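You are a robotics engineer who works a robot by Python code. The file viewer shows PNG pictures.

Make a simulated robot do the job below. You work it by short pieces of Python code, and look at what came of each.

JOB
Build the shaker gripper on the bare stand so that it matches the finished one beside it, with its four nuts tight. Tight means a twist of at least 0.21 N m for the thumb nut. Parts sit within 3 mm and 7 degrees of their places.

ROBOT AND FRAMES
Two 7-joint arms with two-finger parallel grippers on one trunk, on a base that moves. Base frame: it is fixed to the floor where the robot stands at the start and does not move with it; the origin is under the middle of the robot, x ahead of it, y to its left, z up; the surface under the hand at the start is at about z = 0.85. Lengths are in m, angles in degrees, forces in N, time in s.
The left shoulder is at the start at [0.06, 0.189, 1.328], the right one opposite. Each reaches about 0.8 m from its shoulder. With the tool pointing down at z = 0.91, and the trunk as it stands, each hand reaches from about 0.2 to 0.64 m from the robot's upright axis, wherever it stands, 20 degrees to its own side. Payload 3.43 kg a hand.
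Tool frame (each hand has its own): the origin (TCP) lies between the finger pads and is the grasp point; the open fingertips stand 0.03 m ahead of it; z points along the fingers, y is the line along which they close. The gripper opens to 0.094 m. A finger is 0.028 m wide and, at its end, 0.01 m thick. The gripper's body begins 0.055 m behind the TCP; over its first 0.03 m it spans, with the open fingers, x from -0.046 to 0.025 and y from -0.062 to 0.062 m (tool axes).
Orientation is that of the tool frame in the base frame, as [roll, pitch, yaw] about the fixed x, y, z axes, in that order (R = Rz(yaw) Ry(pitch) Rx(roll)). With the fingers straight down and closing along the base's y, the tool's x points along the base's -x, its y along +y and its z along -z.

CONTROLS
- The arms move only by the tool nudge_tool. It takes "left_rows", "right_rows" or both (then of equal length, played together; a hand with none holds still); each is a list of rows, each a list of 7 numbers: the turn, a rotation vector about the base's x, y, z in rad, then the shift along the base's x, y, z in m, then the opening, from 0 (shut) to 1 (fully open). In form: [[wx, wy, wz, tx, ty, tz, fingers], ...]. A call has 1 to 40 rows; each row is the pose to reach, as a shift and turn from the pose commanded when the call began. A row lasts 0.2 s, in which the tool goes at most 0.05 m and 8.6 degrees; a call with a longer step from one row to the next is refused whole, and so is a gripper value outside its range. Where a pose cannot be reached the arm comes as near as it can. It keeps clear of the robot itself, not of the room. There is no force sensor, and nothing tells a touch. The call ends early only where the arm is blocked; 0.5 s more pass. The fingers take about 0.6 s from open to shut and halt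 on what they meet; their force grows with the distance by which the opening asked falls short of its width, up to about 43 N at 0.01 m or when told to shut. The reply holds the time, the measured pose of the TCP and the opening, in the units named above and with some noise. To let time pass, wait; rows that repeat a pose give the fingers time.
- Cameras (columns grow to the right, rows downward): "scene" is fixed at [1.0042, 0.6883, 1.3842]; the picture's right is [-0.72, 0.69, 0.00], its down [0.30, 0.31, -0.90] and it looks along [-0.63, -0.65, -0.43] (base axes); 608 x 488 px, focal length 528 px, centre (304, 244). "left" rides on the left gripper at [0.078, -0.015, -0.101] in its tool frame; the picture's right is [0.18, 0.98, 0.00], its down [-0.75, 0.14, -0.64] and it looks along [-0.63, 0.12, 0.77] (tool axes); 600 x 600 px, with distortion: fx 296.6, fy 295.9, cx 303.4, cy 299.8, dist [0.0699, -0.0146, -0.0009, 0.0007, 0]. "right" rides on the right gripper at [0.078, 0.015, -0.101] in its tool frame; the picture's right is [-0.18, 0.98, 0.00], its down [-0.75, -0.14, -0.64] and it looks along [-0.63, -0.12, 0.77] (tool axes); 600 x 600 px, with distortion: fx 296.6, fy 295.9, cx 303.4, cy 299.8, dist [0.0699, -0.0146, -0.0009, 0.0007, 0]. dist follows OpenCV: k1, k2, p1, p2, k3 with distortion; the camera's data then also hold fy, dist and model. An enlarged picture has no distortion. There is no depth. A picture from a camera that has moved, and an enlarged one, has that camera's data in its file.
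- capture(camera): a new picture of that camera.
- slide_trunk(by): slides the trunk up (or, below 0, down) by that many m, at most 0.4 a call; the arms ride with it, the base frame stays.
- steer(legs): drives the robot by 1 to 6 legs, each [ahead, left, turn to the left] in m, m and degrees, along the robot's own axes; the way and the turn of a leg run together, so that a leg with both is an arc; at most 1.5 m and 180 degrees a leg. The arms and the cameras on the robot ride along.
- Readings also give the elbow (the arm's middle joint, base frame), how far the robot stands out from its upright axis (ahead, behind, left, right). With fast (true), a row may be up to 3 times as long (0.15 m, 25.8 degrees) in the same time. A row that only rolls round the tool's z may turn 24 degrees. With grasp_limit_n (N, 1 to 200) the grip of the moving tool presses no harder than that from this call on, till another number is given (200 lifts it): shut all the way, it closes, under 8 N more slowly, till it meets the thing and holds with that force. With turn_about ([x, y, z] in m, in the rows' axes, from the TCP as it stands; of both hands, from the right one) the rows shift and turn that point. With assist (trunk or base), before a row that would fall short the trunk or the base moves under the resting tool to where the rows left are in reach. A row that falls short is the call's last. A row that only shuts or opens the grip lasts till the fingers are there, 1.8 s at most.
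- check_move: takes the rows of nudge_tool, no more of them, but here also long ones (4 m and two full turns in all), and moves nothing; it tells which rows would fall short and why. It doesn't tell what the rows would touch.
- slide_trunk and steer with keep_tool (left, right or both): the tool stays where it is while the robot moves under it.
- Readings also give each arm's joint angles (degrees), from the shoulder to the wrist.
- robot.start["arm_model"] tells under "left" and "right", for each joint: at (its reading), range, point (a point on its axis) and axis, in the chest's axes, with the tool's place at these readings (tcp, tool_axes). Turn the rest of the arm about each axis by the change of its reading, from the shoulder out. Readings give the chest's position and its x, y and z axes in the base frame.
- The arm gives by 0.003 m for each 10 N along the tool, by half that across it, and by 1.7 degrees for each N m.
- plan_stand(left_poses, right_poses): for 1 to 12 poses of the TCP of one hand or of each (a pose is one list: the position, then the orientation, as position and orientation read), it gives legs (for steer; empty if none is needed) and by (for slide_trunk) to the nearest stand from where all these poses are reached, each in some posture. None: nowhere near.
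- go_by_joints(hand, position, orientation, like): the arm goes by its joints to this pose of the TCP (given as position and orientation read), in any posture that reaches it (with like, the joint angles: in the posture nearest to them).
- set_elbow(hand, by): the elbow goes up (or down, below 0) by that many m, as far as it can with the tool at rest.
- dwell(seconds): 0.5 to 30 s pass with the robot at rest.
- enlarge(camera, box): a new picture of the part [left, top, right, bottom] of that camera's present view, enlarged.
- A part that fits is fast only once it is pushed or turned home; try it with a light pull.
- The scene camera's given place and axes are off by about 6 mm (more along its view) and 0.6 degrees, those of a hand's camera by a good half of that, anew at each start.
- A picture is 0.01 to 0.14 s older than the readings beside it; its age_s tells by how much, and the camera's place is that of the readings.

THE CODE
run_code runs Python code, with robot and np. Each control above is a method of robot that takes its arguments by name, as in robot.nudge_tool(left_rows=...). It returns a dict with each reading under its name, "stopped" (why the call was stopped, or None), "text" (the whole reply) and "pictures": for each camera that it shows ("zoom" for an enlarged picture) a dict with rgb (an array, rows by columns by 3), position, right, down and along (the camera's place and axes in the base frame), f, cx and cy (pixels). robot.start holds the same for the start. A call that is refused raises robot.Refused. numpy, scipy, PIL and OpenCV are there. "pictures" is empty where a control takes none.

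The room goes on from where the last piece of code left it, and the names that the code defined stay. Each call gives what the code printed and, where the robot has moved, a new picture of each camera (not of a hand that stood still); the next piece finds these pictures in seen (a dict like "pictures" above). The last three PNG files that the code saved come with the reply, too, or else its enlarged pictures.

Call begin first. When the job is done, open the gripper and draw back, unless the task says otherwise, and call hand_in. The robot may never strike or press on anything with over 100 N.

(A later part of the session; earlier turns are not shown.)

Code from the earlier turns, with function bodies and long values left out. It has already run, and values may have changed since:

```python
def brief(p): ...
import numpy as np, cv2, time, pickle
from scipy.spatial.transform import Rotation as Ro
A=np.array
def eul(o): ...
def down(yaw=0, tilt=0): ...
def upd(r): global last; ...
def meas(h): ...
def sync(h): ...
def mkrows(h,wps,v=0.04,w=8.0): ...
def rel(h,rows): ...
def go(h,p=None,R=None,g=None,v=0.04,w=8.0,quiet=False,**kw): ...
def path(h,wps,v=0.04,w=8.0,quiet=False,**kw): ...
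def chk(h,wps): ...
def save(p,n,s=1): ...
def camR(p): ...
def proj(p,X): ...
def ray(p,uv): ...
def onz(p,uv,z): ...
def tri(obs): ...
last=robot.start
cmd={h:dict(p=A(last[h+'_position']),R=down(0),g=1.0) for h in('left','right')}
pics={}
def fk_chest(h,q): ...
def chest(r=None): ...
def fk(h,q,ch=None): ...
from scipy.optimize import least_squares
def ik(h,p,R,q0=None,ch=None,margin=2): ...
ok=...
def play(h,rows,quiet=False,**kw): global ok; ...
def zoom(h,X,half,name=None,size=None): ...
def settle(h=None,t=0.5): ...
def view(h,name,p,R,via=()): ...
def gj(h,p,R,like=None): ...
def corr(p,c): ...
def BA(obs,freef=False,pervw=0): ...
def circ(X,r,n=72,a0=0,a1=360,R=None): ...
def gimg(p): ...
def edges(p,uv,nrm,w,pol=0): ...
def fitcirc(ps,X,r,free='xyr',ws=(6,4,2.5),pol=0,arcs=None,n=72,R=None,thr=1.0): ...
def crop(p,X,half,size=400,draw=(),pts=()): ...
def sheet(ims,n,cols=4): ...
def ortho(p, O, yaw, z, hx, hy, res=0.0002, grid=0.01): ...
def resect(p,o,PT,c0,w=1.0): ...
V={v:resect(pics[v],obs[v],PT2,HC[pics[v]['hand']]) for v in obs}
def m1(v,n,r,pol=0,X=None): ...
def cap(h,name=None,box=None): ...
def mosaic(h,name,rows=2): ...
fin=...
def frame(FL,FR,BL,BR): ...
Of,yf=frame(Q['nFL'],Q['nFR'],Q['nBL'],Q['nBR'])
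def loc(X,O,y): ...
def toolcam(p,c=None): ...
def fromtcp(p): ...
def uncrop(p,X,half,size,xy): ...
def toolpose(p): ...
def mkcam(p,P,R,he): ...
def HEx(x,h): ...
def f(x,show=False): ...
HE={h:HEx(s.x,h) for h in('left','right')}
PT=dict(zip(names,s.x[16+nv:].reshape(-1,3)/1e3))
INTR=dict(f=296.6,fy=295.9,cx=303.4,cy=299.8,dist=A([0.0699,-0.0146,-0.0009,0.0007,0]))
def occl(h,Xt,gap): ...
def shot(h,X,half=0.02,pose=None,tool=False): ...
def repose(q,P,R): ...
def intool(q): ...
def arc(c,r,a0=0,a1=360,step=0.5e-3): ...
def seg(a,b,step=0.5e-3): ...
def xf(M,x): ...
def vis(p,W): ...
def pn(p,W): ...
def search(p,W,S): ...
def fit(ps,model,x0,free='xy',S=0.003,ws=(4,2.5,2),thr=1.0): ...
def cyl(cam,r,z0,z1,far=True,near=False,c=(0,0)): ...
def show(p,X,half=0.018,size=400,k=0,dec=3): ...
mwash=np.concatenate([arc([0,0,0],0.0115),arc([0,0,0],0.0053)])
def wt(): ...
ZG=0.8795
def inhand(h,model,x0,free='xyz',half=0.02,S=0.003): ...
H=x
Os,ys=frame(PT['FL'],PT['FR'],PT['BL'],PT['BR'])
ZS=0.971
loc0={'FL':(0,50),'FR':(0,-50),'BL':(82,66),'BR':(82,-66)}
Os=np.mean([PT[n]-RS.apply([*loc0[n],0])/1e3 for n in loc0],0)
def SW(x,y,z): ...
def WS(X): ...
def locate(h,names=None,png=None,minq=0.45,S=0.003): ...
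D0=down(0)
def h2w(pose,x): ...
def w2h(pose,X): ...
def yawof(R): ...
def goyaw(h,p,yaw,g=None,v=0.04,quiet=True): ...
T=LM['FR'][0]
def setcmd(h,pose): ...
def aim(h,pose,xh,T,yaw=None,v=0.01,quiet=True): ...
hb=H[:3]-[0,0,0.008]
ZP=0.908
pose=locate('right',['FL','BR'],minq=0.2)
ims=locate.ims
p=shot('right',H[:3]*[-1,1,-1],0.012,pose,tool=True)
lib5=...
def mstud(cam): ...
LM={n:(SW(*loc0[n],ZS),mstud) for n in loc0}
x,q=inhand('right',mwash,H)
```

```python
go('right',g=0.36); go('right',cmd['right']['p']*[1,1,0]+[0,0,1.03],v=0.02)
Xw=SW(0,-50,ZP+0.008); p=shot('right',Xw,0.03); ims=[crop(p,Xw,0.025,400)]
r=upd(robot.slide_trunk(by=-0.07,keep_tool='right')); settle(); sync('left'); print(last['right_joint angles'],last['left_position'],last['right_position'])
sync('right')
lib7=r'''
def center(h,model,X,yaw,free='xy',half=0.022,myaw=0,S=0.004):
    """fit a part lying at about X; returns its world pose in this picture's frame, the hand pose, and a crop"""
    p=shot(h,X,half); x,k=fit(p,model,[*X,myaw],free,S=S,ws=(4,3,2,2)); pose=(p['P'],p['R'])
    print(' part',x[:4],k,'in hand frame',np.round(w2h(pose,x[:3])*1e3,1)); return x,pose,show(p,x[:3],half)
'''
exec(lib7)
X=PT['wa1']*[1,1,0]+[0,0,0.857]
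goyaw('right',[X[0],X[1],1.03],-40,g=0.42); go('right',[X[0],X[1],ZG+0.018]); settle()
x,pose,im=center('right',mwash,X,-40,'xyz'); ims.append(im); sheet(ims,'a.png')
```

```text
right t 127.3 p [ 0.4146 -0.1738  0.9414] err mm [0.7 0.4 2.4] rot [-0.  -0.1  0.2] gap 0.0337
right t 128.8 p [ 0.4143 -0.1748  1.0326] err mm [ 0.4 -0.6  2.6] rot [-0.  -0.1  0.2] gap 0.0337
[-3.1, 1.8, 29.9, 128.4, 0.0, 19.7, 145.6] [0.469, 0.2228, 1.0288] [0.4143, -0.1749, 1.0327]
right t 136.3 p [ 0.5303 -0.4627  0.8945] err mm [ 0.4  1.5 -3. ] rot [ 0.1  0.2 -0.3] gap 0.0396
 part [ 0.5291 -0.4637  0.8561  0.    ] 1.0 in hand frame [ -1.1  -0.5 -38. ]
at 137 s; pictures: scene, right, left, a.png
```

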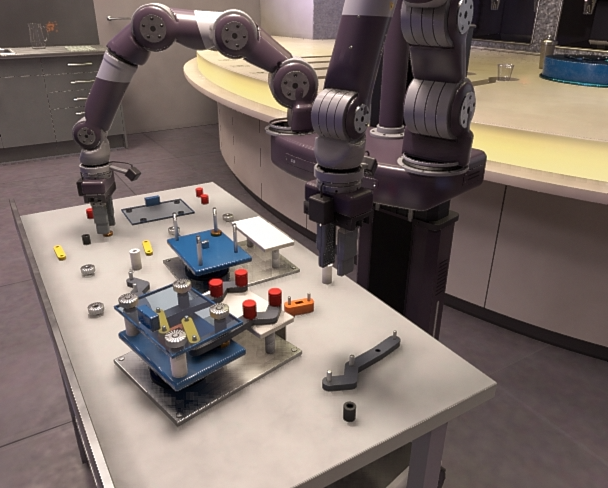

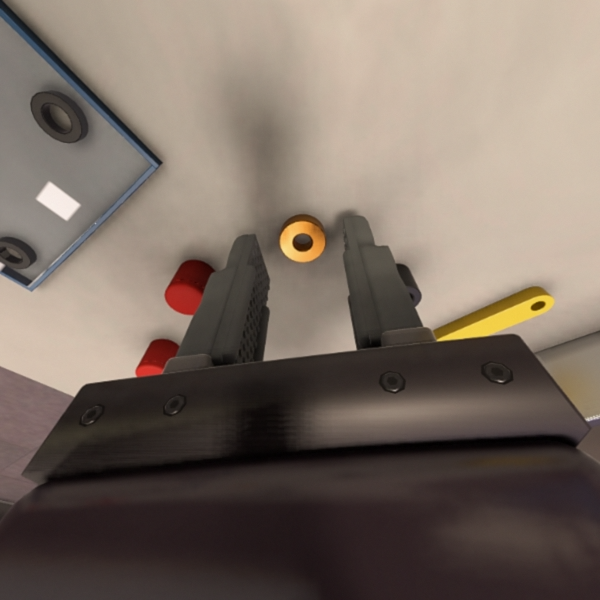

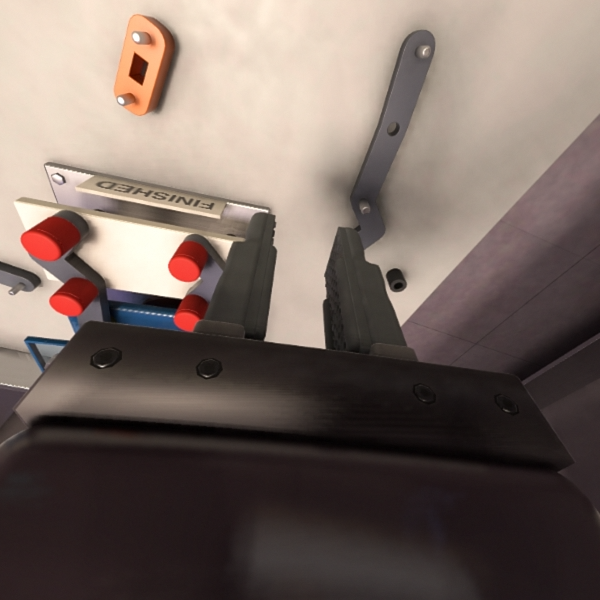

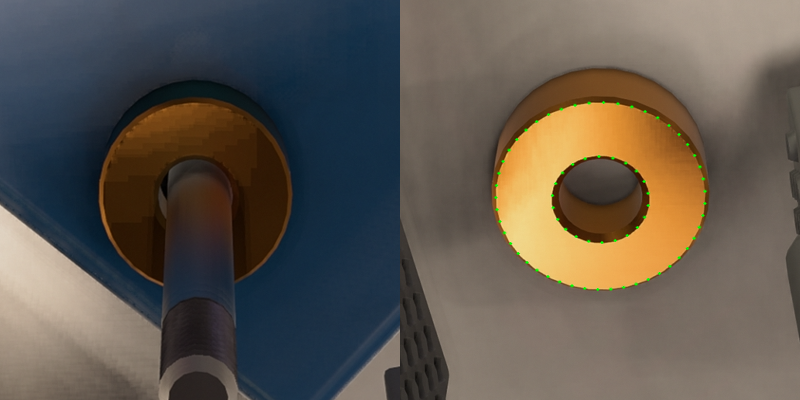

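```python
def grab(h,model,x,pose,zt,force,free='xyz',xh=(0,0),yaw=None,lift=1.03,half=0.02):
    aim(h,pose,A([*xh,zt-0.003]),x[:3],yaw); settle()
    x,pose,im=center(h,model,x[:3],0,free,myaw=x[3],S=0.002,half=half)
    aim(h,pose,A([*xh,zt]),x[:3],yaw)
    go(h,g=0,grasp_limit_n=force,quiet=True); settle(h)
    x0=[*xh,zt,x[3]-yawof(cmd[h]['R'])]
    go(h,cmd[h]['p']+[0,0,0.02],v=0.01,quiet=True); go(h,cmd[h]['p']*[1,1,0]+[0,0,lift],quiet=True); settle(h)
    H,q=inhand(h,model,x0,free,half=half); return H,[im,show(q,H[:3],half)]
def hover(h,hb,T,yaw,names,gap=0.006,n=2,high=1.035):
    R=down(yaw); P=A(T)-(R*D0.inv()).apply(hb)
    goyaw(h,[P[0],P[1],max(high,cmd[h]['p'][2])],yaw); go(h,P+[0,0,gap+0.003],quiet=True); settle()
    pose=locate(h,names,minq=0.35); print('  at',WS(h2w(pose,hb)))
    for i in range(n):
        aim(h,pose,hb,A(T)+[0,0,0.0025],yaw); settle(); pose=locate(h,names,minq=0.35); e=h2w(pose,hb)-T; print('  at',WS(h2w(pose,hb)))
        if np.linalg.norm(e[:2])<0.0004: break
    return pose
H,ims=grab('right',mwash,x,pose,-0.0233,25)
hb=H[:3]-[0,0,0.0077]; T=LM['FL'][0]; yw=ys+130
pose=hover('right',hb,T,yw,['FR','BL']); print(last['right_joint angles'])
sheet([cv2.resize(i,(300,300)) for i in ims+locate.ims],'a.png')
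```

```text
part [ 0.5294 -0.4636  0.8568  0.    ] 0.99 in hand frame [  0.5   1.5 -26.9]
 settled [ 0.529  -0.4627  0.8807] err [-0.4  0.9  0.6] rot [-0.1 -0.1 -0. ] gap 0.0227
 settled [ 0.529  -0.4645  1.0318] err [-0.4 -0.9  1.8] rot [-0.1 -0.1 -0. ] gap 0.0227
 in hand [  0.4   -0.02 -22.65] [40.3  0.   0. ] 0.93
 locate ['BL'] corr [-1.2  0.6 -0.1  0.1  0.1  0.1] res 0.1 sd [0.34 0.38 0.7 ] true-cmd [-1.   1.5 -1. ] [ 0.13 -0.04  0.21]
  at [ -1.35  51.33 978.99]
 locate ['BL'] corr [-1.3  0.2 -0.4  0.   0.2  0. ] res 0.1 sd [0.35 0.4  0.7 ] true-cmd [-0.1 -1.3  0.3] [ 0.09 -0.05 -0.26]
  at [  0.18  48.76 973.79]
 locate ['BL'] corr [-1.6 -0.3 -0.8 -0.   0.2 -0.1] res 0.1 sd [0.37 0.42 0.77] true-cmd [-0.2  0.4  0.5] [-0.   -0.    0.22]
  at [ -0.26  50.35 974.05]
[-22.5, 10.4, 32.6, 117.1, 0.1, 19.9, -95.1]
at 151 s; pictures: scene, right, a.png
```

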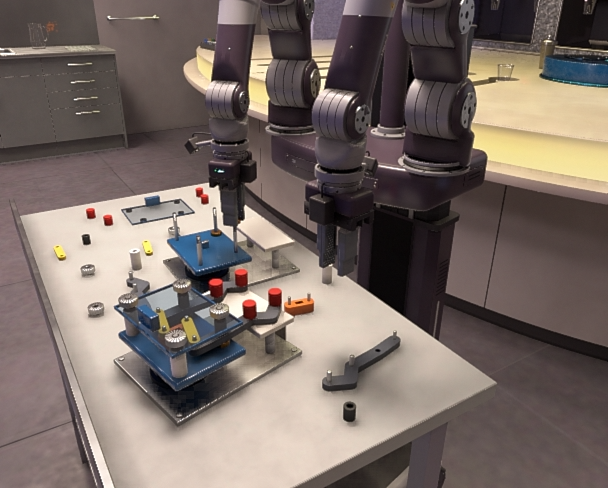

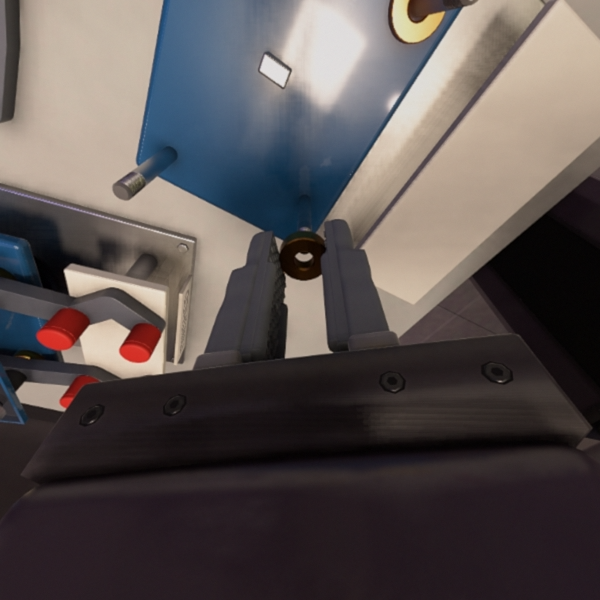

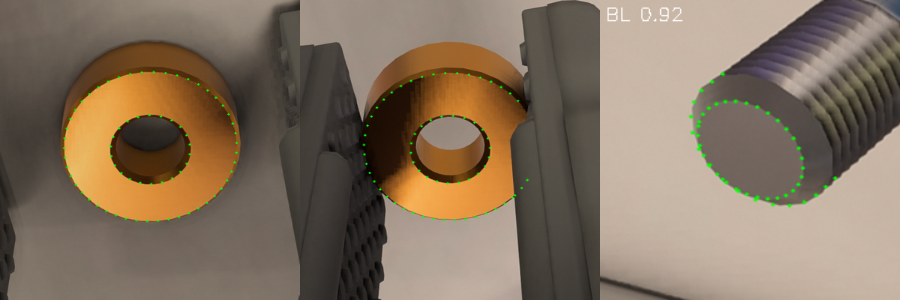

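```python
def seenLM(h,P,R,names,gap=0.025,mg=35):
    b=mkcam(INTR,P,R,HE[h]); out=[]
    for n in names:
        X=LM[n][0]; uv=proj(b,[X])[0]
        if np.dot(X-b['position'],b['along'])>0.02 and min(uv)>mg and max(uv)<600-mg and not occl(h,R.inv().apply(circ(X,0.006,8)-P),gap).any(): out.append(n)
    return out
for h in('right','left'):
  for n in loc0:
    o={}
    for y in range(-180,180,10):
        s_=seenLM(h,LM[n][0]+[0,0,0.033],down(ys+y),[k for k in loc0 if k!=n])
        if len(s_)>1: o[y]=''.join(s_)
    print(h,n,o)
def aim(h,pose,xh,T,yaw=None,v=0.01,quiet=True):
    yaw=yawof(pose[1]) if yaw is None else yaw
    R=down(yaw); setcmd(h,pose)
    if np.degrees((R*pose[1].inv()).magnitude())<0.3: R=pose[1]
    return go(h,A(T)-(R*D0.inv()).apply(xh),R,v=v,quiet=quiet)
def hover(h,hb,T,yaw,names,gap=0.005,n=4,high=1.035,clear=0.0025):
    R=down(yaw); P=A(T)-(R*D0.inv()).apply(hb)
    goyaw(h,[P[0],P[1],max(high,cmd[h]['p'][2])],yaw); go(h,P+[0,0,gap+0.006],quiet=True); go(h,P+[0,0,gap+0.003],quiet=True); settle()
    pose=locate(h,names,minq=0.35); print('  at',WS(h2w(pose,hb)))
    for i in range(n):
        aim(h,pose,hb,A(T)+[0,0,clear],yaw); settle(); pose=locate(h,names,minq=0.35); e=h2w(pose,hb)-T; print('  at',WS(h2w(pose,hb)))
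        if np.linalg.norm(e[:2])<0.0004: break
    return pose
```

```text
right FL {-120: 'BLBR', 10: 'FRBR', 20: 'FRBR', 30: 'FRBR', 150: 'FRBL', 160: 'FRBL', 170: 'FRBL'}
right FR {-150: 'FLBR', -140: 'FLBR', -130: 'FLBR', -120: 'FLBR', -10: 'FLBL', 120: 'BLBR', 130: 'BLBR', 140: 'BLBR'}
right BL {-60: 'FLFR', -50: 'FLFR', -40: 'FLFR', -20: 'FLBR', -10: 'FLBR'}
right BR {60: 'FLFR'}
left FL {-140: 'BLBR', -130: 'BLBR', 130: 'FRBL', 140: 'FRBL', 150: 'FRBL'}
left FR {-170: 'FLBR', -160: 'FLBR', -150: 'FLBR', -30: 'FLBL', -20: 'FLBL'}
left BL {}
left BR {10: 'FRBL', 20: 'FRBL', 40: 'FLFR', 50: 'FLFR'}
at 151 s; pictures: none, as the robot has not moved
```

```python
yw=ys+155
go('right',cmd['right']['p']+[0,0,0.01],quiet=True)
pose=hover('right',hb,T,yw,['FR','BL'],high=1.01); ims=list(locate.ims)
def slide(h,pose,hb,T,zs,yaw,v=0.005,tol=0.0035):
    """from a located pose go straight down; hb is the part's bottom in the hand frame"""
    aim(h,pose,hb,[T[0],T[1],zs[0]],yaw,v=0.002,quiet=False); p0=cmd[h]['p'].copy()
    off=[(meas(h)[0]-cmd[h]['p'])[2]]
    for z in zs[1:]:
        if not ok or off[-1]>tol: print('halted'); return False
        go(h,p0+[0,0,z-zs[0]],v=v); off.append((meas(h)[0]-cmd[h]['p'])[2])
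    return ok
e=h2w(pose,hb)-T
if np.linalg.norm(e[:2])<0.0007:
    slide('right',pose,hb,T,[ZS-0.003,ZS-0.008,0.935,0.915,ZP+0.002,ZP+0.0002],yw); settle('right')
    x,q=inhand('right',mwash,H); ims.append(show(q,x[:3],0.03,240))
sheet(ims,'a.png')
```

```text
locate ['FR', 'BL'] corr [-0.8  1.8 -1.6  0.4 -0.   1.3] res 0.4 sd [0.08 0.08 0.12] true-cmd [1.7 0.9 0.4] [0.13 0.2  0.08]
  at [  1.32  51.24 979.38]
 locate ['FR', 'BL'] corr [-0.6  0.5 -1.   0.1  0.1 -0.1] res 0.1 sd [0.08 0.07 0.12] true-cmd [-0.5  0.4 -0.3] [-0.   -0.04  0.02]
  at [ -0.55  50.25 973.2 ]
 locate ['FR', 'BL'] corr [-0.6  1.2 -1.3  0.2  0.1 -0.3] res 0.1 sd [0.08 0.07 0.12] true-cmd [0.2 0.  0.8] [ 0.01  0.   -0.01]
  at [  0.2   50.07 974.32]
right t 157.9 p [ 0.435  -0.078   0.9994] err mm [-0.8 -0.8  1.1] rot [ 0.1 -0.1 -0.1] gap 0.0228
right t 158.6 p [ 0.4364 -0.0772  0.9943] err mm [0.6 0.  1. ] rot [ 0.1 -0.1 -0.1] gap 0.0228
right t 160.1 p [ 0.4351 -0.0773  0.9668] err mm [-0.7 -0.1  1.5] rot [-0.  -0.1 -0.1] gap 0.0228
right t 161.4 p [ 0.4362 -0.0781  0.9459] err mm [ 0.4 -0.9  0.6] rot [-0.  -0.1 -0.1] gap 0.0228
right t 162.0 p [ 0.4363 -0.0779  0.9426] err mm [ 0.5 -0.7  2.3] rot [ 0.1 -0.1 -0.1] gap 0.0228
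right t 162.4 p [ 0.4363 -0.0779  0.9422] err mm [ 0.5 -0.7  3.7] rot [-0.  -0.1 -0.1] gap 0.0228
 settled [ 0.4363 -0.0779  0.9422] err [ 0.5 -0.7  3.7] rot [-0.  -0.1 -0.1] gap 0.0228
 in hand [  0.23   0.02 -22.38] [40.3  0.   0. ] 0.63
at 163 s; pictures: scene, right, a.png
```

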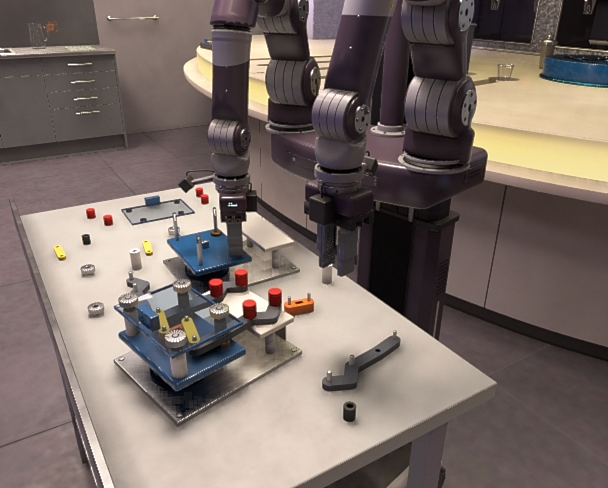

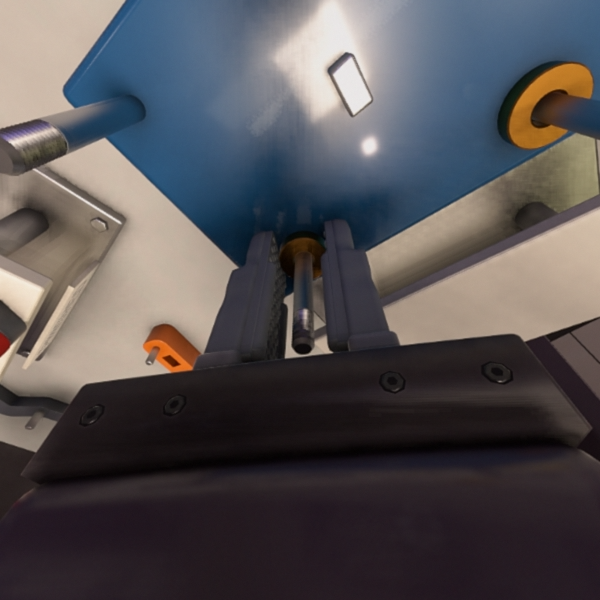

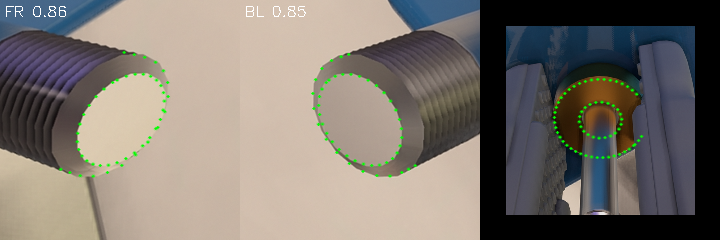

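```python
go('right',cmd['right']['p']+[0,0,0.0015],quiet=True); go('right',g=0.36,quiet=True); go('right',cmd['right']['p']*[1,1,0]+[0,0,1.02],v=0.02); settle()
pose=locate('right',['FR','BL','BR']); ims=[]
for y in(50,-50):
    Xw=SW(0,y,0.917); p=shot('right',Xw,0.02,pose); x,k=fit(p,mwash,[*Xw,0],'xyz'); print(WS(x[:3]),k); ims.append(show(p,x[:3],0.02,400))
Xs=SW(45,0,0.924); p=shot('right',Xs,0.012,pose); shaft_pic=p
ims.append(ortho(p,Os,ys,0.924,(0.035,0.055),(-0.01,0.01),0.00005,0.002)); sheet([i[:400,:400] for i in ims],'a.png')
goyaw('right',[0.47,-0.33,1.06],0)
sync('left'); goyaw('left',[0.44,0.10,1.03],-15,g=0.45); go('left',[0.44,0.10,0.95]); settle('left'); print(last['left_joint angles'])
p=shot('left',[0.43,0.10,0.87],0.045); crk=p; save(ortho(p,[0.43,0.10],0,0.869,(-0.04,0.04),(-0.03,0.03),0.0001,0.005),'b.png')
```

```text
right t 165.2 p [ 0.4348 -0.0784  1.0209] err mm [-1.  -1.2  0.9] rot [-0.1 -0.1 -0.1] gap 0.0335
 locate ['FR', 'BL'] corr [-0.8  0.6 -0.5  0.1  0.2 -0.6] res 0.2 sd [0.09 0.09 0.13] true-cmd [-1.  -0.6 -0.3] [-0.05 -0.05 -0.02]
[  1.21  48.95 920.72] 0.7
[  0.01 -49.45 915.87] 0.82
left t 173.2 p [0.4396 0.1014 0.9503] err mm [-0.4  1.4  0.3] rot [-0.2  0.1  0.1] gap 0.0418
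 settled [0.4397 0.1011 0.9503] err [-0.3  1.1  0.3] rot [-0.2 -0.   0.1] gap 0.0418
[-18.0, 27.6, 24.1, 122.4, 2.1, 5.7, 1.0]
at 174 s; pictures: scene, right, left, a.png, b.png
```

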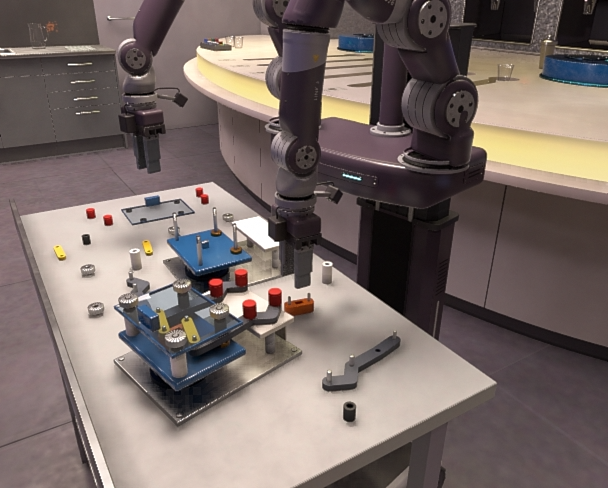

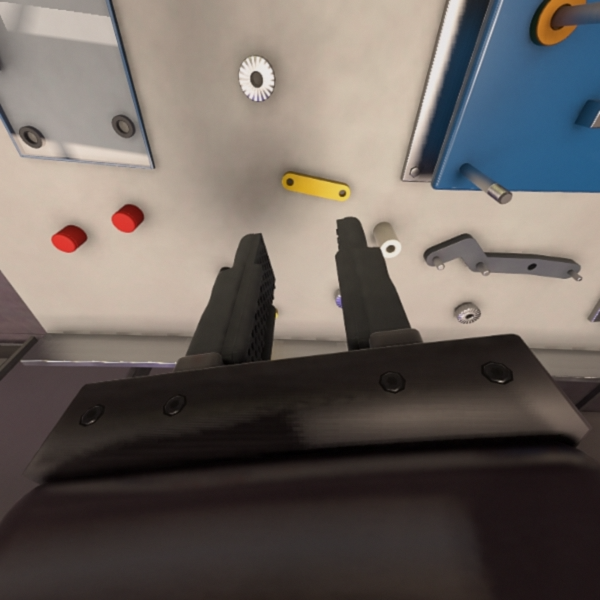

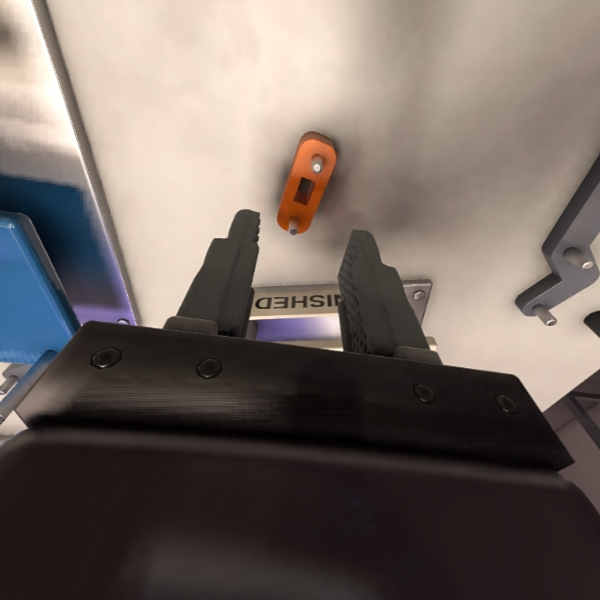

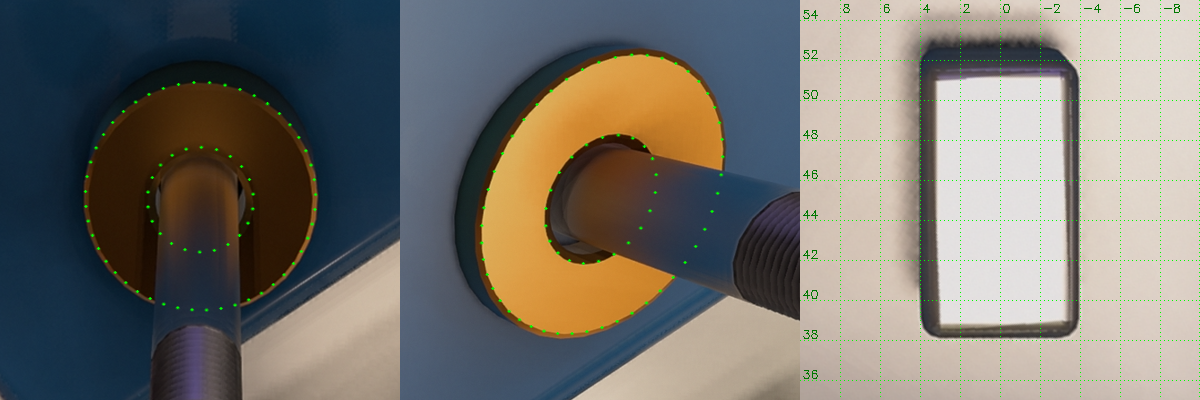

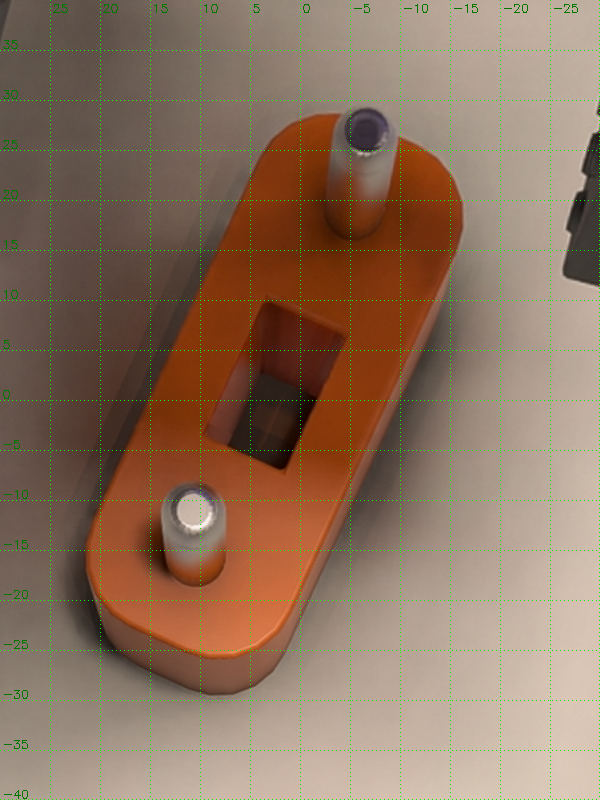

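```python
def rrect(a,b,r,z=0,step=0.5e-3):
    L=[seg([a,-b+r,z],[a,b-r,z],step),seg([-a,-b+r,z],[-a,b-r,z],step),seg([-a+r,b,z],[a-r,b,z],step),seg([-a+r,-b,z],[a-r,-b,z],step)]
    if r>1e-3: L+=[arc([sx*(a-r),sy*(b-r),z],r,a0,a0+90,step) for sx,sy,a0 in((1,1,0),(-1,1,90),(-1,-1,180),(1,-1,270))]
    return np.concatenate(L)
Xc=A([0.4315,0.1028,0.868])
goyaw('left',[Xc[0],Xc[1],0.925],-24.5); settle('left')
p=shot('left',Xc+[0,0,0.004],0.04); crk2=p
def mcrank(cam): return np.concatenate([rrect(0.0075,0.0044,0.0003),seg([-.017,.0108,0],[.017,.0108,0]),seg([-.017,-.0108,0],[.017,-.0108,0])]+[arc([s*0.019,0,0.016],0.0019,step=2e-4) for s in(-1,1)])
x,k=fit(p,mcrank,[*Xc,-24.5],'xyza',ws=(6,4,3,2)); print(x,k,p['P'])
a_=ortho(p,x[:2],x[3],x[2],(-0.035,0.035),(-0.02,0.02),0.0001,0.005); b_=show(p,x[:3],0.035,700)
save(np.hstack([a_[:700],b_]),'a.png')
z=cap('scene',None,[160,195,260,280]); save(z,'b.png')
```

```text
settled [0.4316 0.103  0.9237] err [ 0.1  0.2 -1.3] rot [-0.   0.1  0.1] gap 0.0418
[  0.4309   0.1026   0.8693 -24.495    0.       0.    ] 0.99 [0.4315 0.1033 0.9231]
at 175 s; pictures: scene, left, a.png, b.png
```

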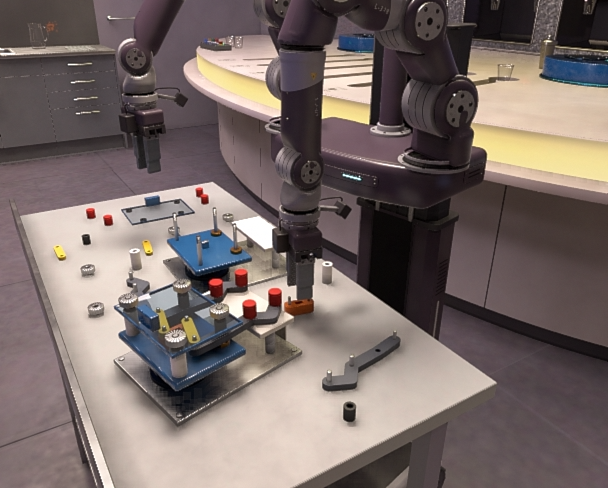

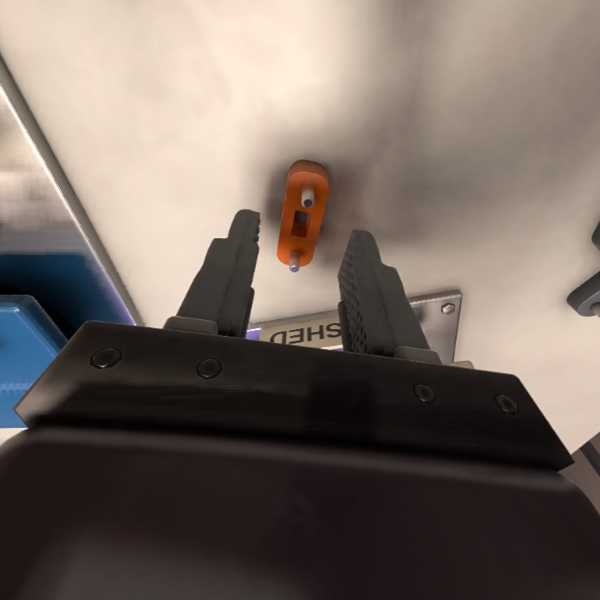

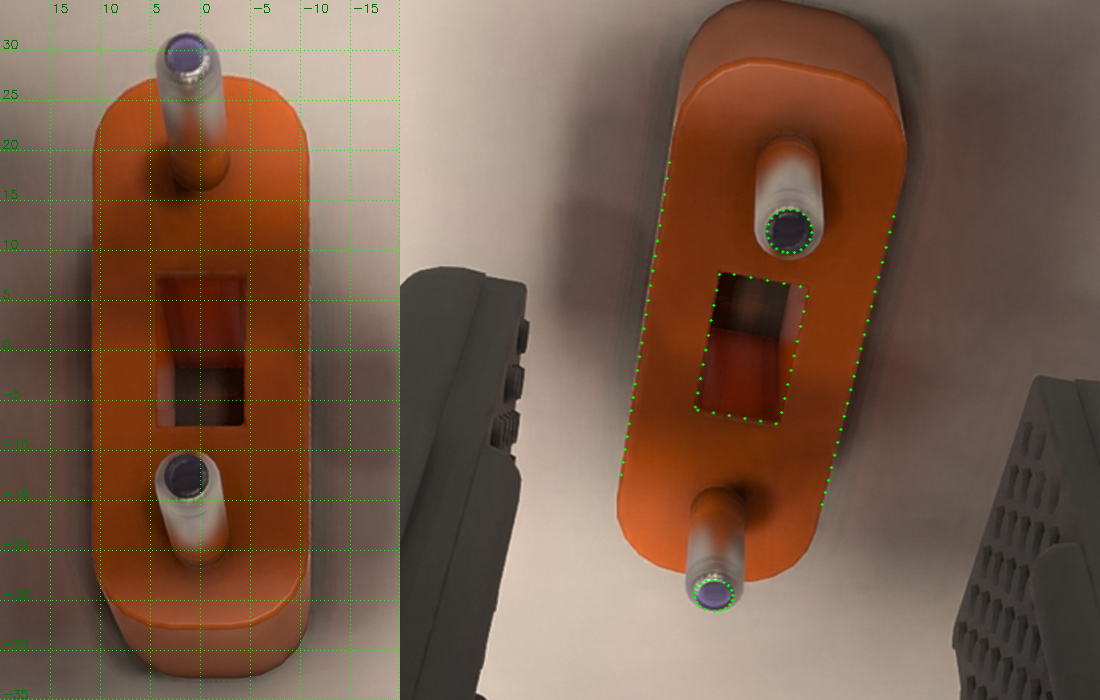

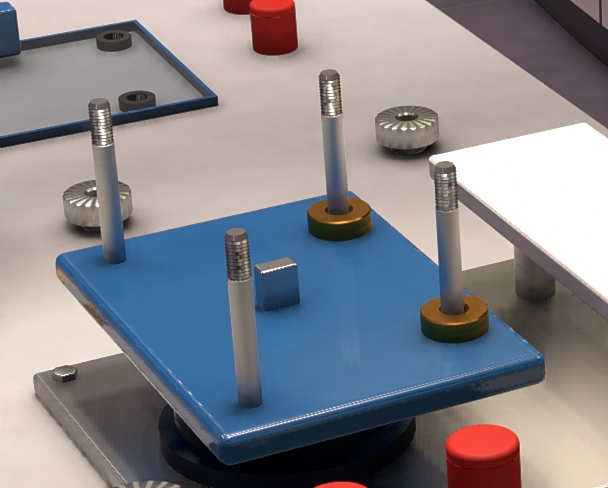

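```python
pose=(p['P'],p['R'])
H,ims=grab('left',mcrank,x,pose,-0.0145,30,'xyza',yaw=x[3],half=0.033)
hb=H[:3]-[0,0,0.0185]; T=SW(45,0,0.924); yw=ys-H[3]
print(seenLM('left',T-hb+[0,0,0.003],down(yw),loc0))
pose=hover('left',hb,T,yw,['FR','FL','BL','BR']); print(last['left_joint angles'],yawof(pose[1])+H[3]-ys)
p=shot('left',h2w(pose,H[:3]),0.02,pose); ims.append(crop(p,h2w(pose,H[:3]),0.02,400,[xf(rrect(0.0063,0.0032,0.0002),[*T,ys,0,0])[::2,:3]]))
sheet([cv2.resize(i,(400,400)) for i in ims+locate.ims],'a.png',3)
```

```text
part [  0.4309   0.1023   0.8693 -24.5808] 0.93 in hand frame [  0.7   0.6 -18.9]
 settled [0.4308 0.1023 0.8853] err [-0.1 -0.   1.5] rot [0.2 0.1 0.1] gap 0.0214
 settled [0.4314 0.1022 1.0304] err [ 0.5 -0.1  0.4] rot [0.2 0.1 0.1] gap 0.0214
 in hand [  0.07  -0.21 -14.55] [0.16 0.   0.  ] 0.89
['FL', 'FR']
 locate ['FR', 'FL'] corr [ 0.2  0.1 -1.  -0.  -0.1  0. ] res 0.1 sd [0.04 0.04 0.09] true-cmd [-0.3 -0.5 -0.4] [ 0.04 -0.05 -0.08]
  at [ 44.81  -0.49 931.6 ]
 locate ['FR', 'FL'] corr [-0.5 -0.8 -0.2  0.  -0.  -0.2] res 0.1 sd [0.04 0.04 0.09] true-cmd [0.3 0.3 0.3] [0.03 0.03 0.01]
  at [ 45.2    0.34 926.77]
[-47.4, 41.8, 18.8, 85.8, -0.1, 33.6, 34.6] -0.07026999488666164
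at 187 s; pictures: scene, left, a.png
```

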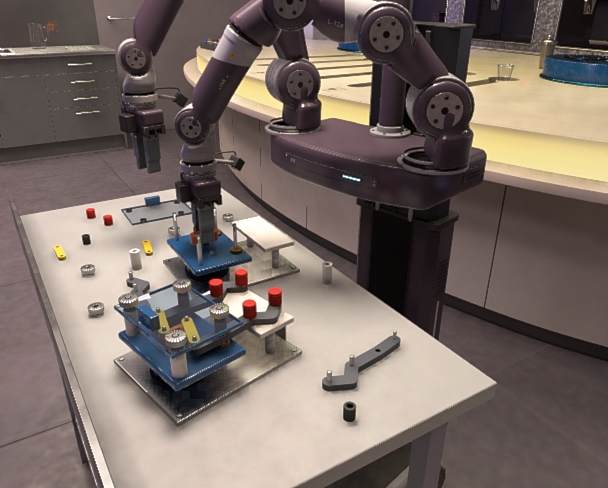

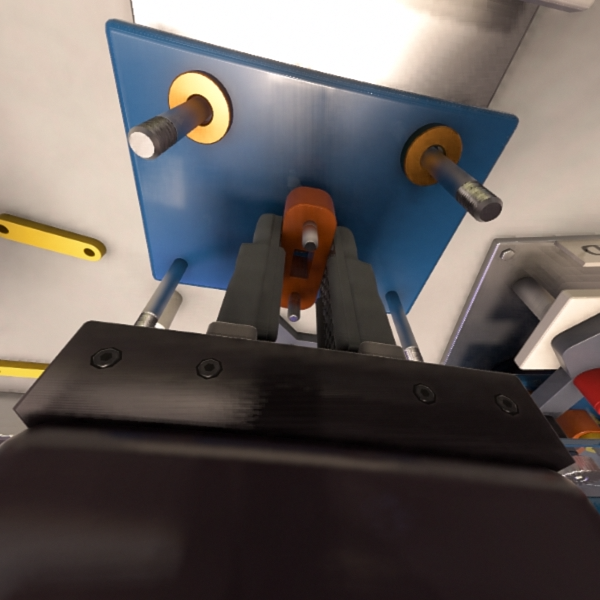

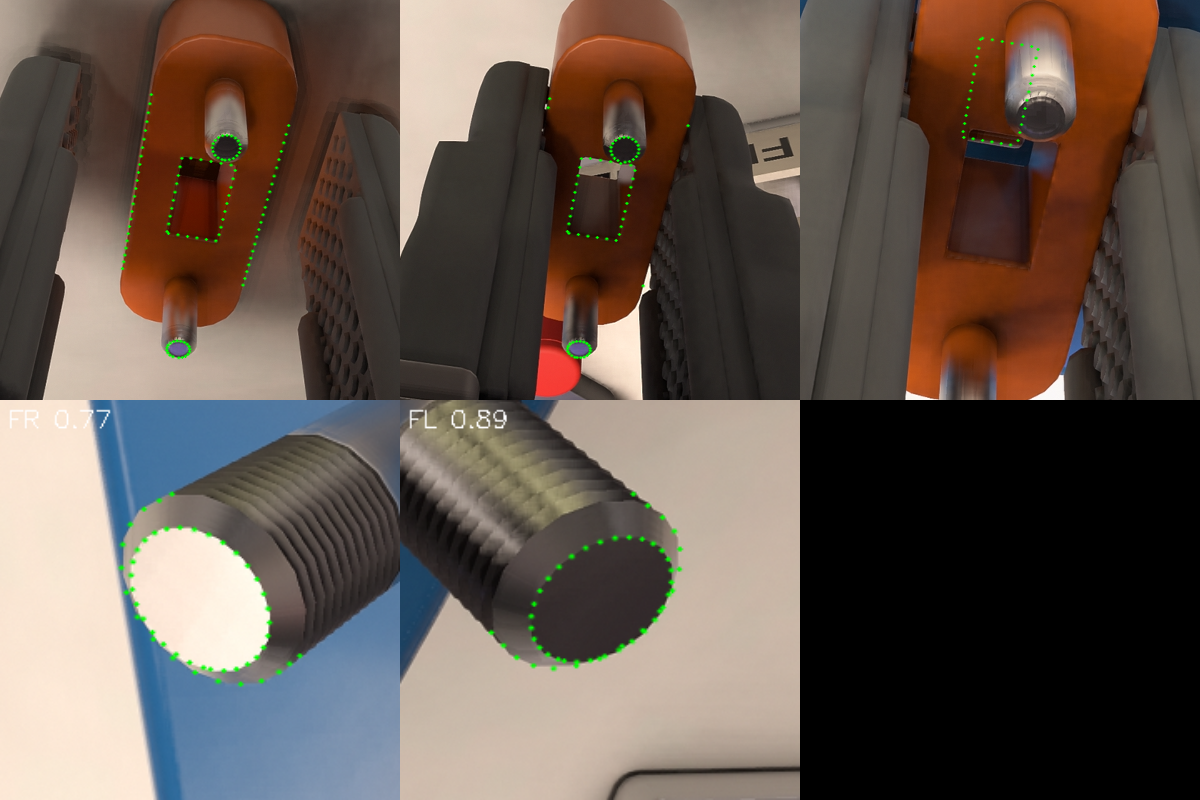

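```python
def down_steps(h,pose,hb,T,zs,yaw,names,lag=0.0013,v=0.002):
    for z in zs:
        aim(h,pose,hb,[T[0],T[1],z],yaw,v=v); settle(); pose=locate(h,names,minq=0.35); b=h2w(pose,hb); print('  want z',round(z*1e3,1),'at',WS(b))
        if b[2]-z>lag: print('held up'); break
    return pose
pose=down_steps('left',pose,hb,T,[0.9248,0.9215,0.917,0.912],yw,['FL','FR'])
x,q=inhand('left',mcrank,H,'xyza',0.033); save(show(q,x[:3],0.033,500),'a.png')
```

```text
locate ['FL', 'FR'] corr [-0.6 -0.4 -0.3 -0.  -0.   0. ] res 0.0 sd [0.04 0.04 0.09] true-cmd [-0.2  0.2 -0.8] [0.08 0.09 0.02]
  want z 924.8 at [ 44.74   0.16 923.99]
 locate ['FL', 'FR'] corr [-0.4 -0.2 -0.5 -0.3 -0.   0.7] res 0.3 sd [0.04 0.04 0.08] true-cmd [-0.3 -0.2 -0.3] [-0.02 -0.03 -0.  ]
  want z 921.5 at [ 44.79  -0.26 921.23]
 locate ['FL', 'FR'] corr [ 0.2  0.2 -1.1 -0.3 -0.   0.7] res 0.3 sd [0.04 0.04 0.08] true-cmd [-0.2  0.2  0.3] [-0.05  0.02 -0.  ]
  want z 917.0 at [ 44.76   0.08 917.33]
 locate ['FL', 'FR'] corr [-0.6 -0.1 -0.7  0.1 -0.1 -0.4] res 0.1 sd [0.04 0.04 0.08] true-cmd [-0.1  0.3  0.8] [-0.08  0.04 -0.02]
  want z 912.0 at [ 44.83   0.25 912.85]
 in hand [  0.22  -0.18 -14.75] [0.17 0.   0.  ] 0.95
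at 192 s; pictures: scene, left, a.png
```

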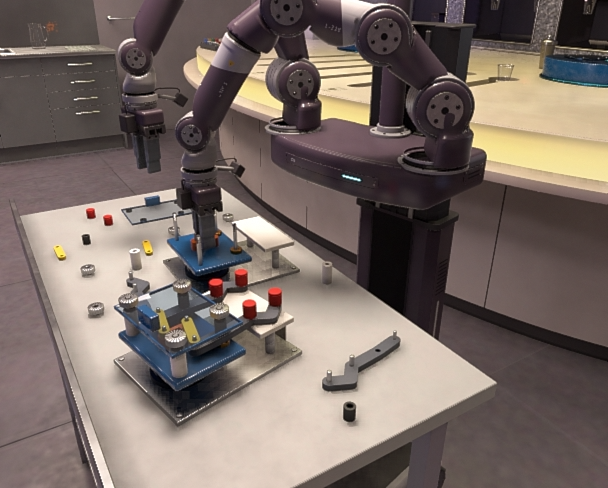

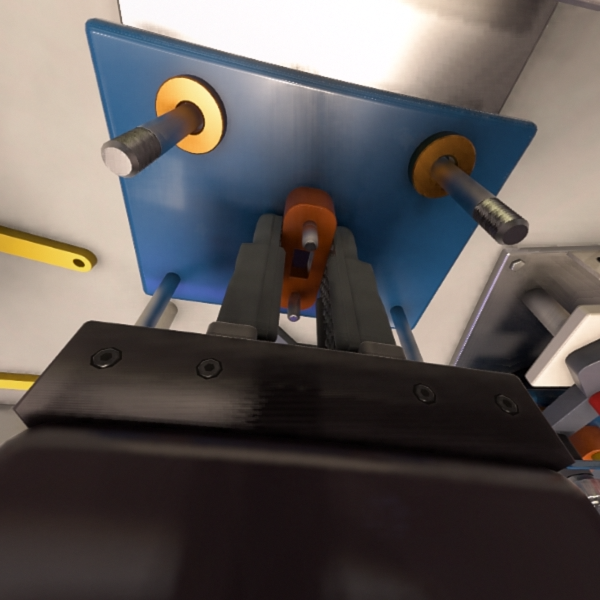

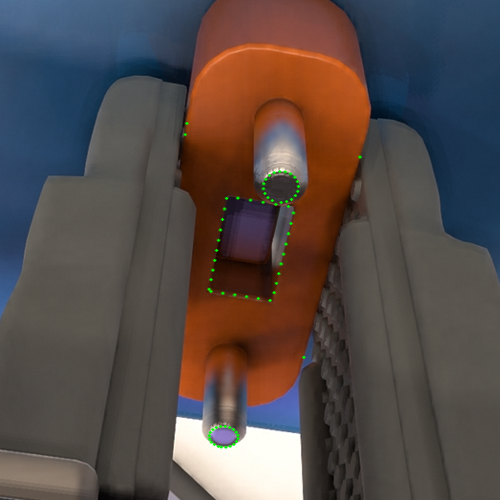

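```python
pose=down_steps('left',pose,hb,T,[0.9095,0.907],yw,['FL','FR'])
go('left',cmd['left']['p']+[0,0,0.0007],quiet=True); go('left',g=0.35,quiet=True); go('left',cmd['left']['p']+[0,0,0.045],v=0.015); settle()
pose=locate('left'); p=shot('left',SW(45,0,0.93),0.035,pose); x,k=fit(p,mcrank,[*SW(45,0,0.927),ys],'xyza'); print(WS(x[:3]),x[3]-ys,k); crank=x; save(show(p,x[:3],0.035,500),'a.png')
```

```text
locate ['FL', 'FR'] corr [ 0.1  0.1 -0.3 -0.1 -0.   0.2] res 0.1 sd [0.04 0.04 0.07] true-cmd [-0.2 -0.1  0.9] [ 0.09 -0.04  0.02]
  want z 909.5 at [ 44.83  -0.08 910.39]
 locate ['FL', 'FR'] corr [ 0.1  0.1 -0.2 -0.1  0.   0.2] res 0.1 sd [0.04 0.04 0.07] true-cmd [-0.2 -0.1  3.4] [-0.03 -0.08  0.  ]
  want z 907.0 at [ 44.85  -0.14 910.38]
held up
left t 196.4 p [ 0.4681 -0.1348  0.987 ] err mm [-0.3  0.5  1.2] rot [ 0.   0.  -0.1] gap 0.0334
 locate ['FL', 'FR', 'BR'] corr [ 0.3 -0.7 -0.9 -0.1 -0.1  0.1] res 0.1 sd [0.04 0.05 0.09] true-cmd [ 0.6  0.1 -0.4] [ 0.06  0.05 -0.01]
[ 43.98  -0.35 931.23] -0.015772778773193608 0.9
at 197 s; pictures: scene, left, a.png
```

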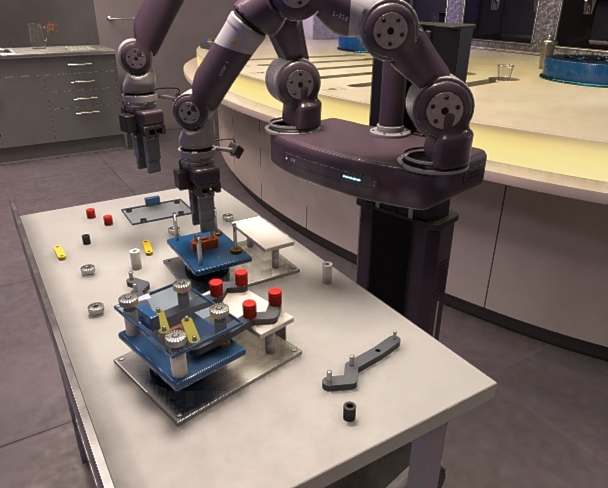

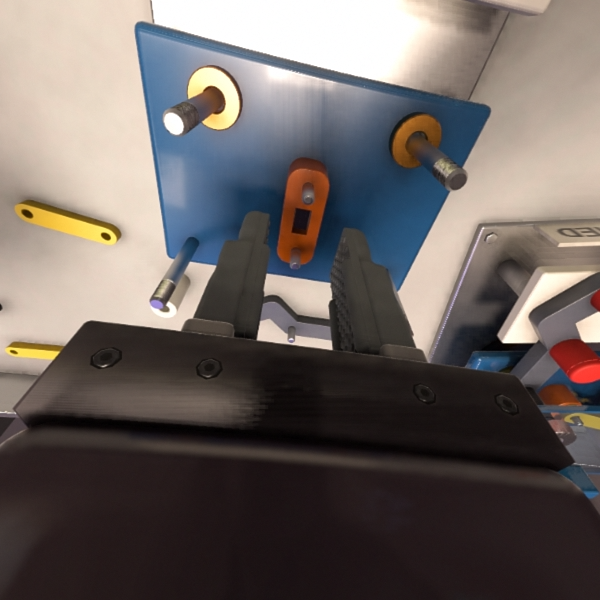

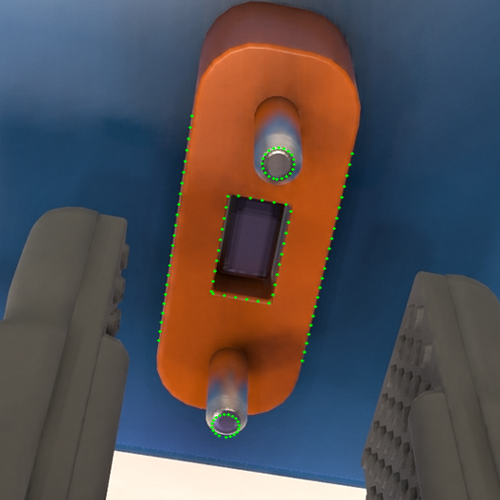

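```python
def mpin(cam): return np.concatenate([arc([0,0,0],0.0019,step=2e-4),cyl(cam,0.003,-0.006,-0.0015,far=False)])
def pinobs(h,pose,Xs,S=0.003):
    out=[];ims=[]
    for X in Xs:
        p=shot(h,X,0.009,pose); x,k=fit(p,mpin,[*X,0],S=S); out.append((p,proj(p,[x[:3]])[0])); ims.append(show(p,x[:3],0.007,240,dec=2)); cv2.putText(ims[-1],'%.2f'%k,(4,16),0,0.5,(255,255,255),1)
    return out,ims
Xs=[SW(26,0,0.944),SW(64,0,0.944)]
o1,i1=pinobs('left',pose,Xs)
goyaw('left',SW(45,0,1.02),ys-60); goyaw('left',SW(45,-15,1.02),ys-90); settle(); pose=locate('left'); o2,i2=pinobs('left',pose,Xs)
for a_,b_ in zip(o1,o2): X,e=tri([a_,b_]); print(WS(X),e)
# the finished model, in its own stud frame
LF={'nBL':(82,66),'nBR':(82,-66),'nFL':(0,50),'nFR':(0,-50)}
def finres(p,o):
    P,R=toolpose(p); f=lambda d: np.r_[(proj(mkcam(p,P+d[:3]/1e3,Ro.from_rotvec(d[3:]/1e3)*R,HE['left']),[FW(*LF[n],ZS) for n in o])-A(list(o.values()))).ravel()*2,d/A([2,2,2,1.5,1.5,1.5])]
    s=least_squares(f,np.zeros(6)); print(np.round(s.x,1),np.round(s.fun[:-6],1)); return mkcam(p,P+s.x[:3]/1e3,Ro.from_rotvec(s.x[3:]/1e3)*R,HE['left'])
RF=Ro.from_euler('z',yf,degrees=True); FW=lambda x,y,z: Of*[1,1,0]+RF.apply([x/1e3,y/1e3,0])+[0,0,z]
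f3=finres(pics['L3m'],{n:fin[n] for n in LF})
for n,(x_,y_) in dict(pB=(64,0),pF=(26,0),tR=(45,-50),tL=(45,50),cR1=(-59,-44),cR2=(-111,-44)).items():
    print(n,[np.round(RF.inv().apply(onz(f3,fin[n],z)-Of*[1,1,0])*1e3,1) for z in((0.942,0.945) if n[0]!='c' else (0.945,0.949))])
z=cap('scene',None,[160,200,260,280]); sheet(i1+i2,'a.png'); save(z,'b.png')
```

```text
locate ['FL', 'BL'] corr [-0.1  0.   0.1  0.   0.  -1.1] res 0.5 sd [0.1  0.07 0.19] true-cmd [ 0.9 -0.6 -0.7] [0.26 0.2  0.24]
[ 26.47   0.08 944.12] [0.07, 0.07]
[ 64.39   0.07 944.09] [0.08, 0.08]
[ 0.7  0.1 -1.3  1.2 -0.8 -1.3] [-0.3 -1.  -0.2  0.4  1.1  0.3 -0.6  0.4]
pB [array([ 64.4,   0.3, 942. ]), array([ 63.1,   0.1, 945. ])]
pF [array([ 26.3,  -0. , 942. ]), array([ 25.4,  -0.2, 945. ])]
tR [array([ 45.8, -50.2, 942. ]), array([ 44.6, -49.8, 945. ])]
tL [array([ 45.6,  50.6, 942. ]), array([ 44.5,  49.8, 945. ])]
cR1 [array([-59. , -44.2, 945. ]), array([-58.9, -43.8, 949. ])]
cR2 [array([-112.7,  -44.2,  945. ]), array([-111.8,  -43.8,  949. ])]
at 201 s; pictures: scene, left, a.png, b.png
```

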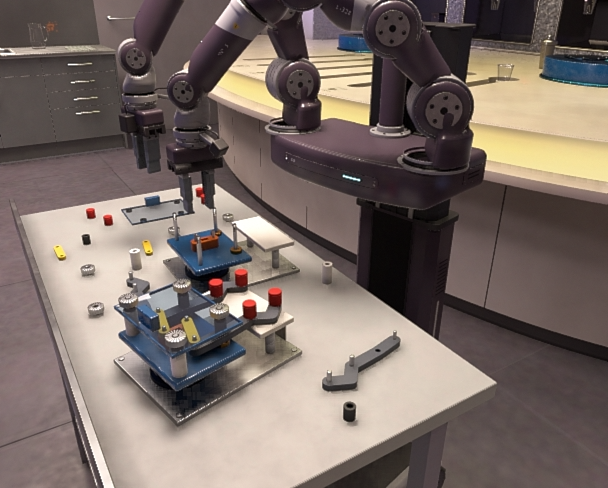

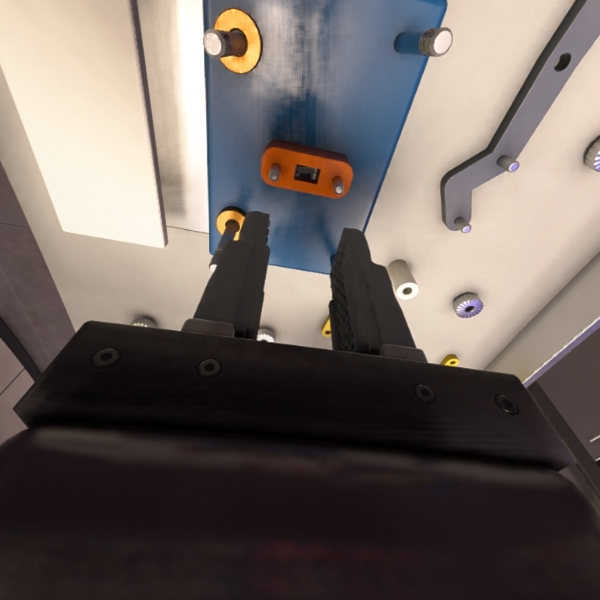

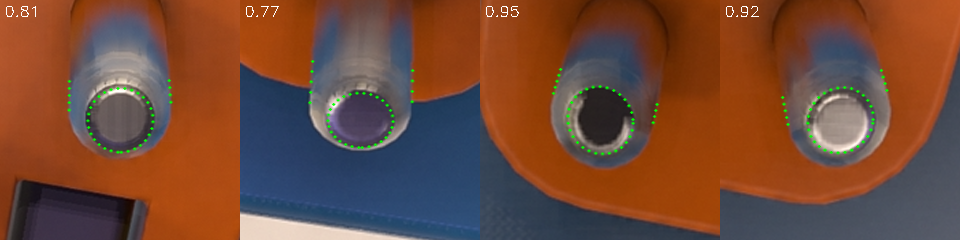

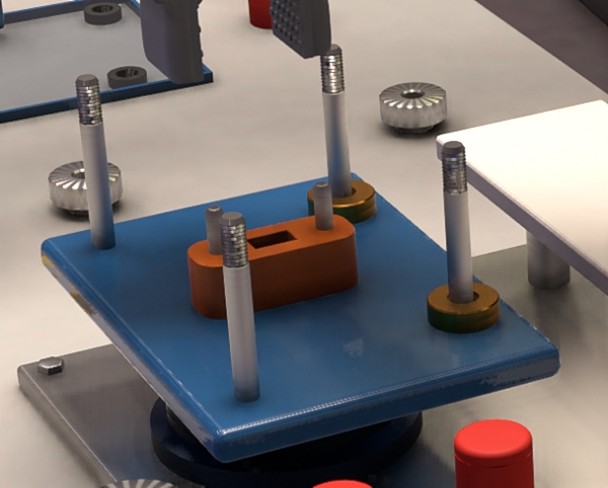

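```python
LM['cF']=(SW(26.4,0.07,0.9441),mpin); LM['cB']=(SW(64.4,0.07,0.9441),mpin)
q8=mkcam(pics['L8m'],*toolpose(pics['L8m']),HE['left'])
hA=onz(q8,(961,174),0.860); p1=onz(q8,(934,437),0.878); p2=onz(q8,(930,609),0.878); print(hA,p1,p2,'bs2',onz(q8,(1106,676),0.872))
aA=np.degrees(np.arctan2(*(p2-p1)[[1,0]]))+180; print(aA)
goyaw('left',SW(45,-15,1.04),ys-60); goyaw('left',[hA[0]+0.028,hA[1]-0.005,1.03],-12,g=0.42); go('left',[hA[0]+0.028,hA[1]-0.005,0.95]); settle('left')
pl=shot('left',hA+[0.03,-0.005,0],0.09)
a_=ortho(pl,hA,aA,0.860,(-0.125,0.06),(-0.035,0.025),0.0002,0.01)
b_=ortho(V['L4m'],PT['hole'],np.degrees(np.arctan2(*(PT['tail']-PT['hole'])[[1,0]])),0.860,(-0.125,0.06),(-0.025,0.035),0.0002,0.01)
save(np.hstack([a_,b_]),'a.png')
```

```text
[0.4331 0.2871 0.86  ] [0.4919 0.282  0.878 ] [0.5431 0.2828 0.878 ] bs2 [0.5687 0.3454 0.872 ]
180.88780566022277
left t 206.9 p [0.4627 0.2825 0.9469] err mm [ 1.6  0.4 -3.1] rot [-0.1  0.   0.3] gap 0.0394
 settled [0.463  0.2824 0.947 ] err [ 1.9  0.3 -3. ] rot [-0.  -0.2  0.3] gap 0.0394
at 207 s; pictures: scene, left, a.png
```

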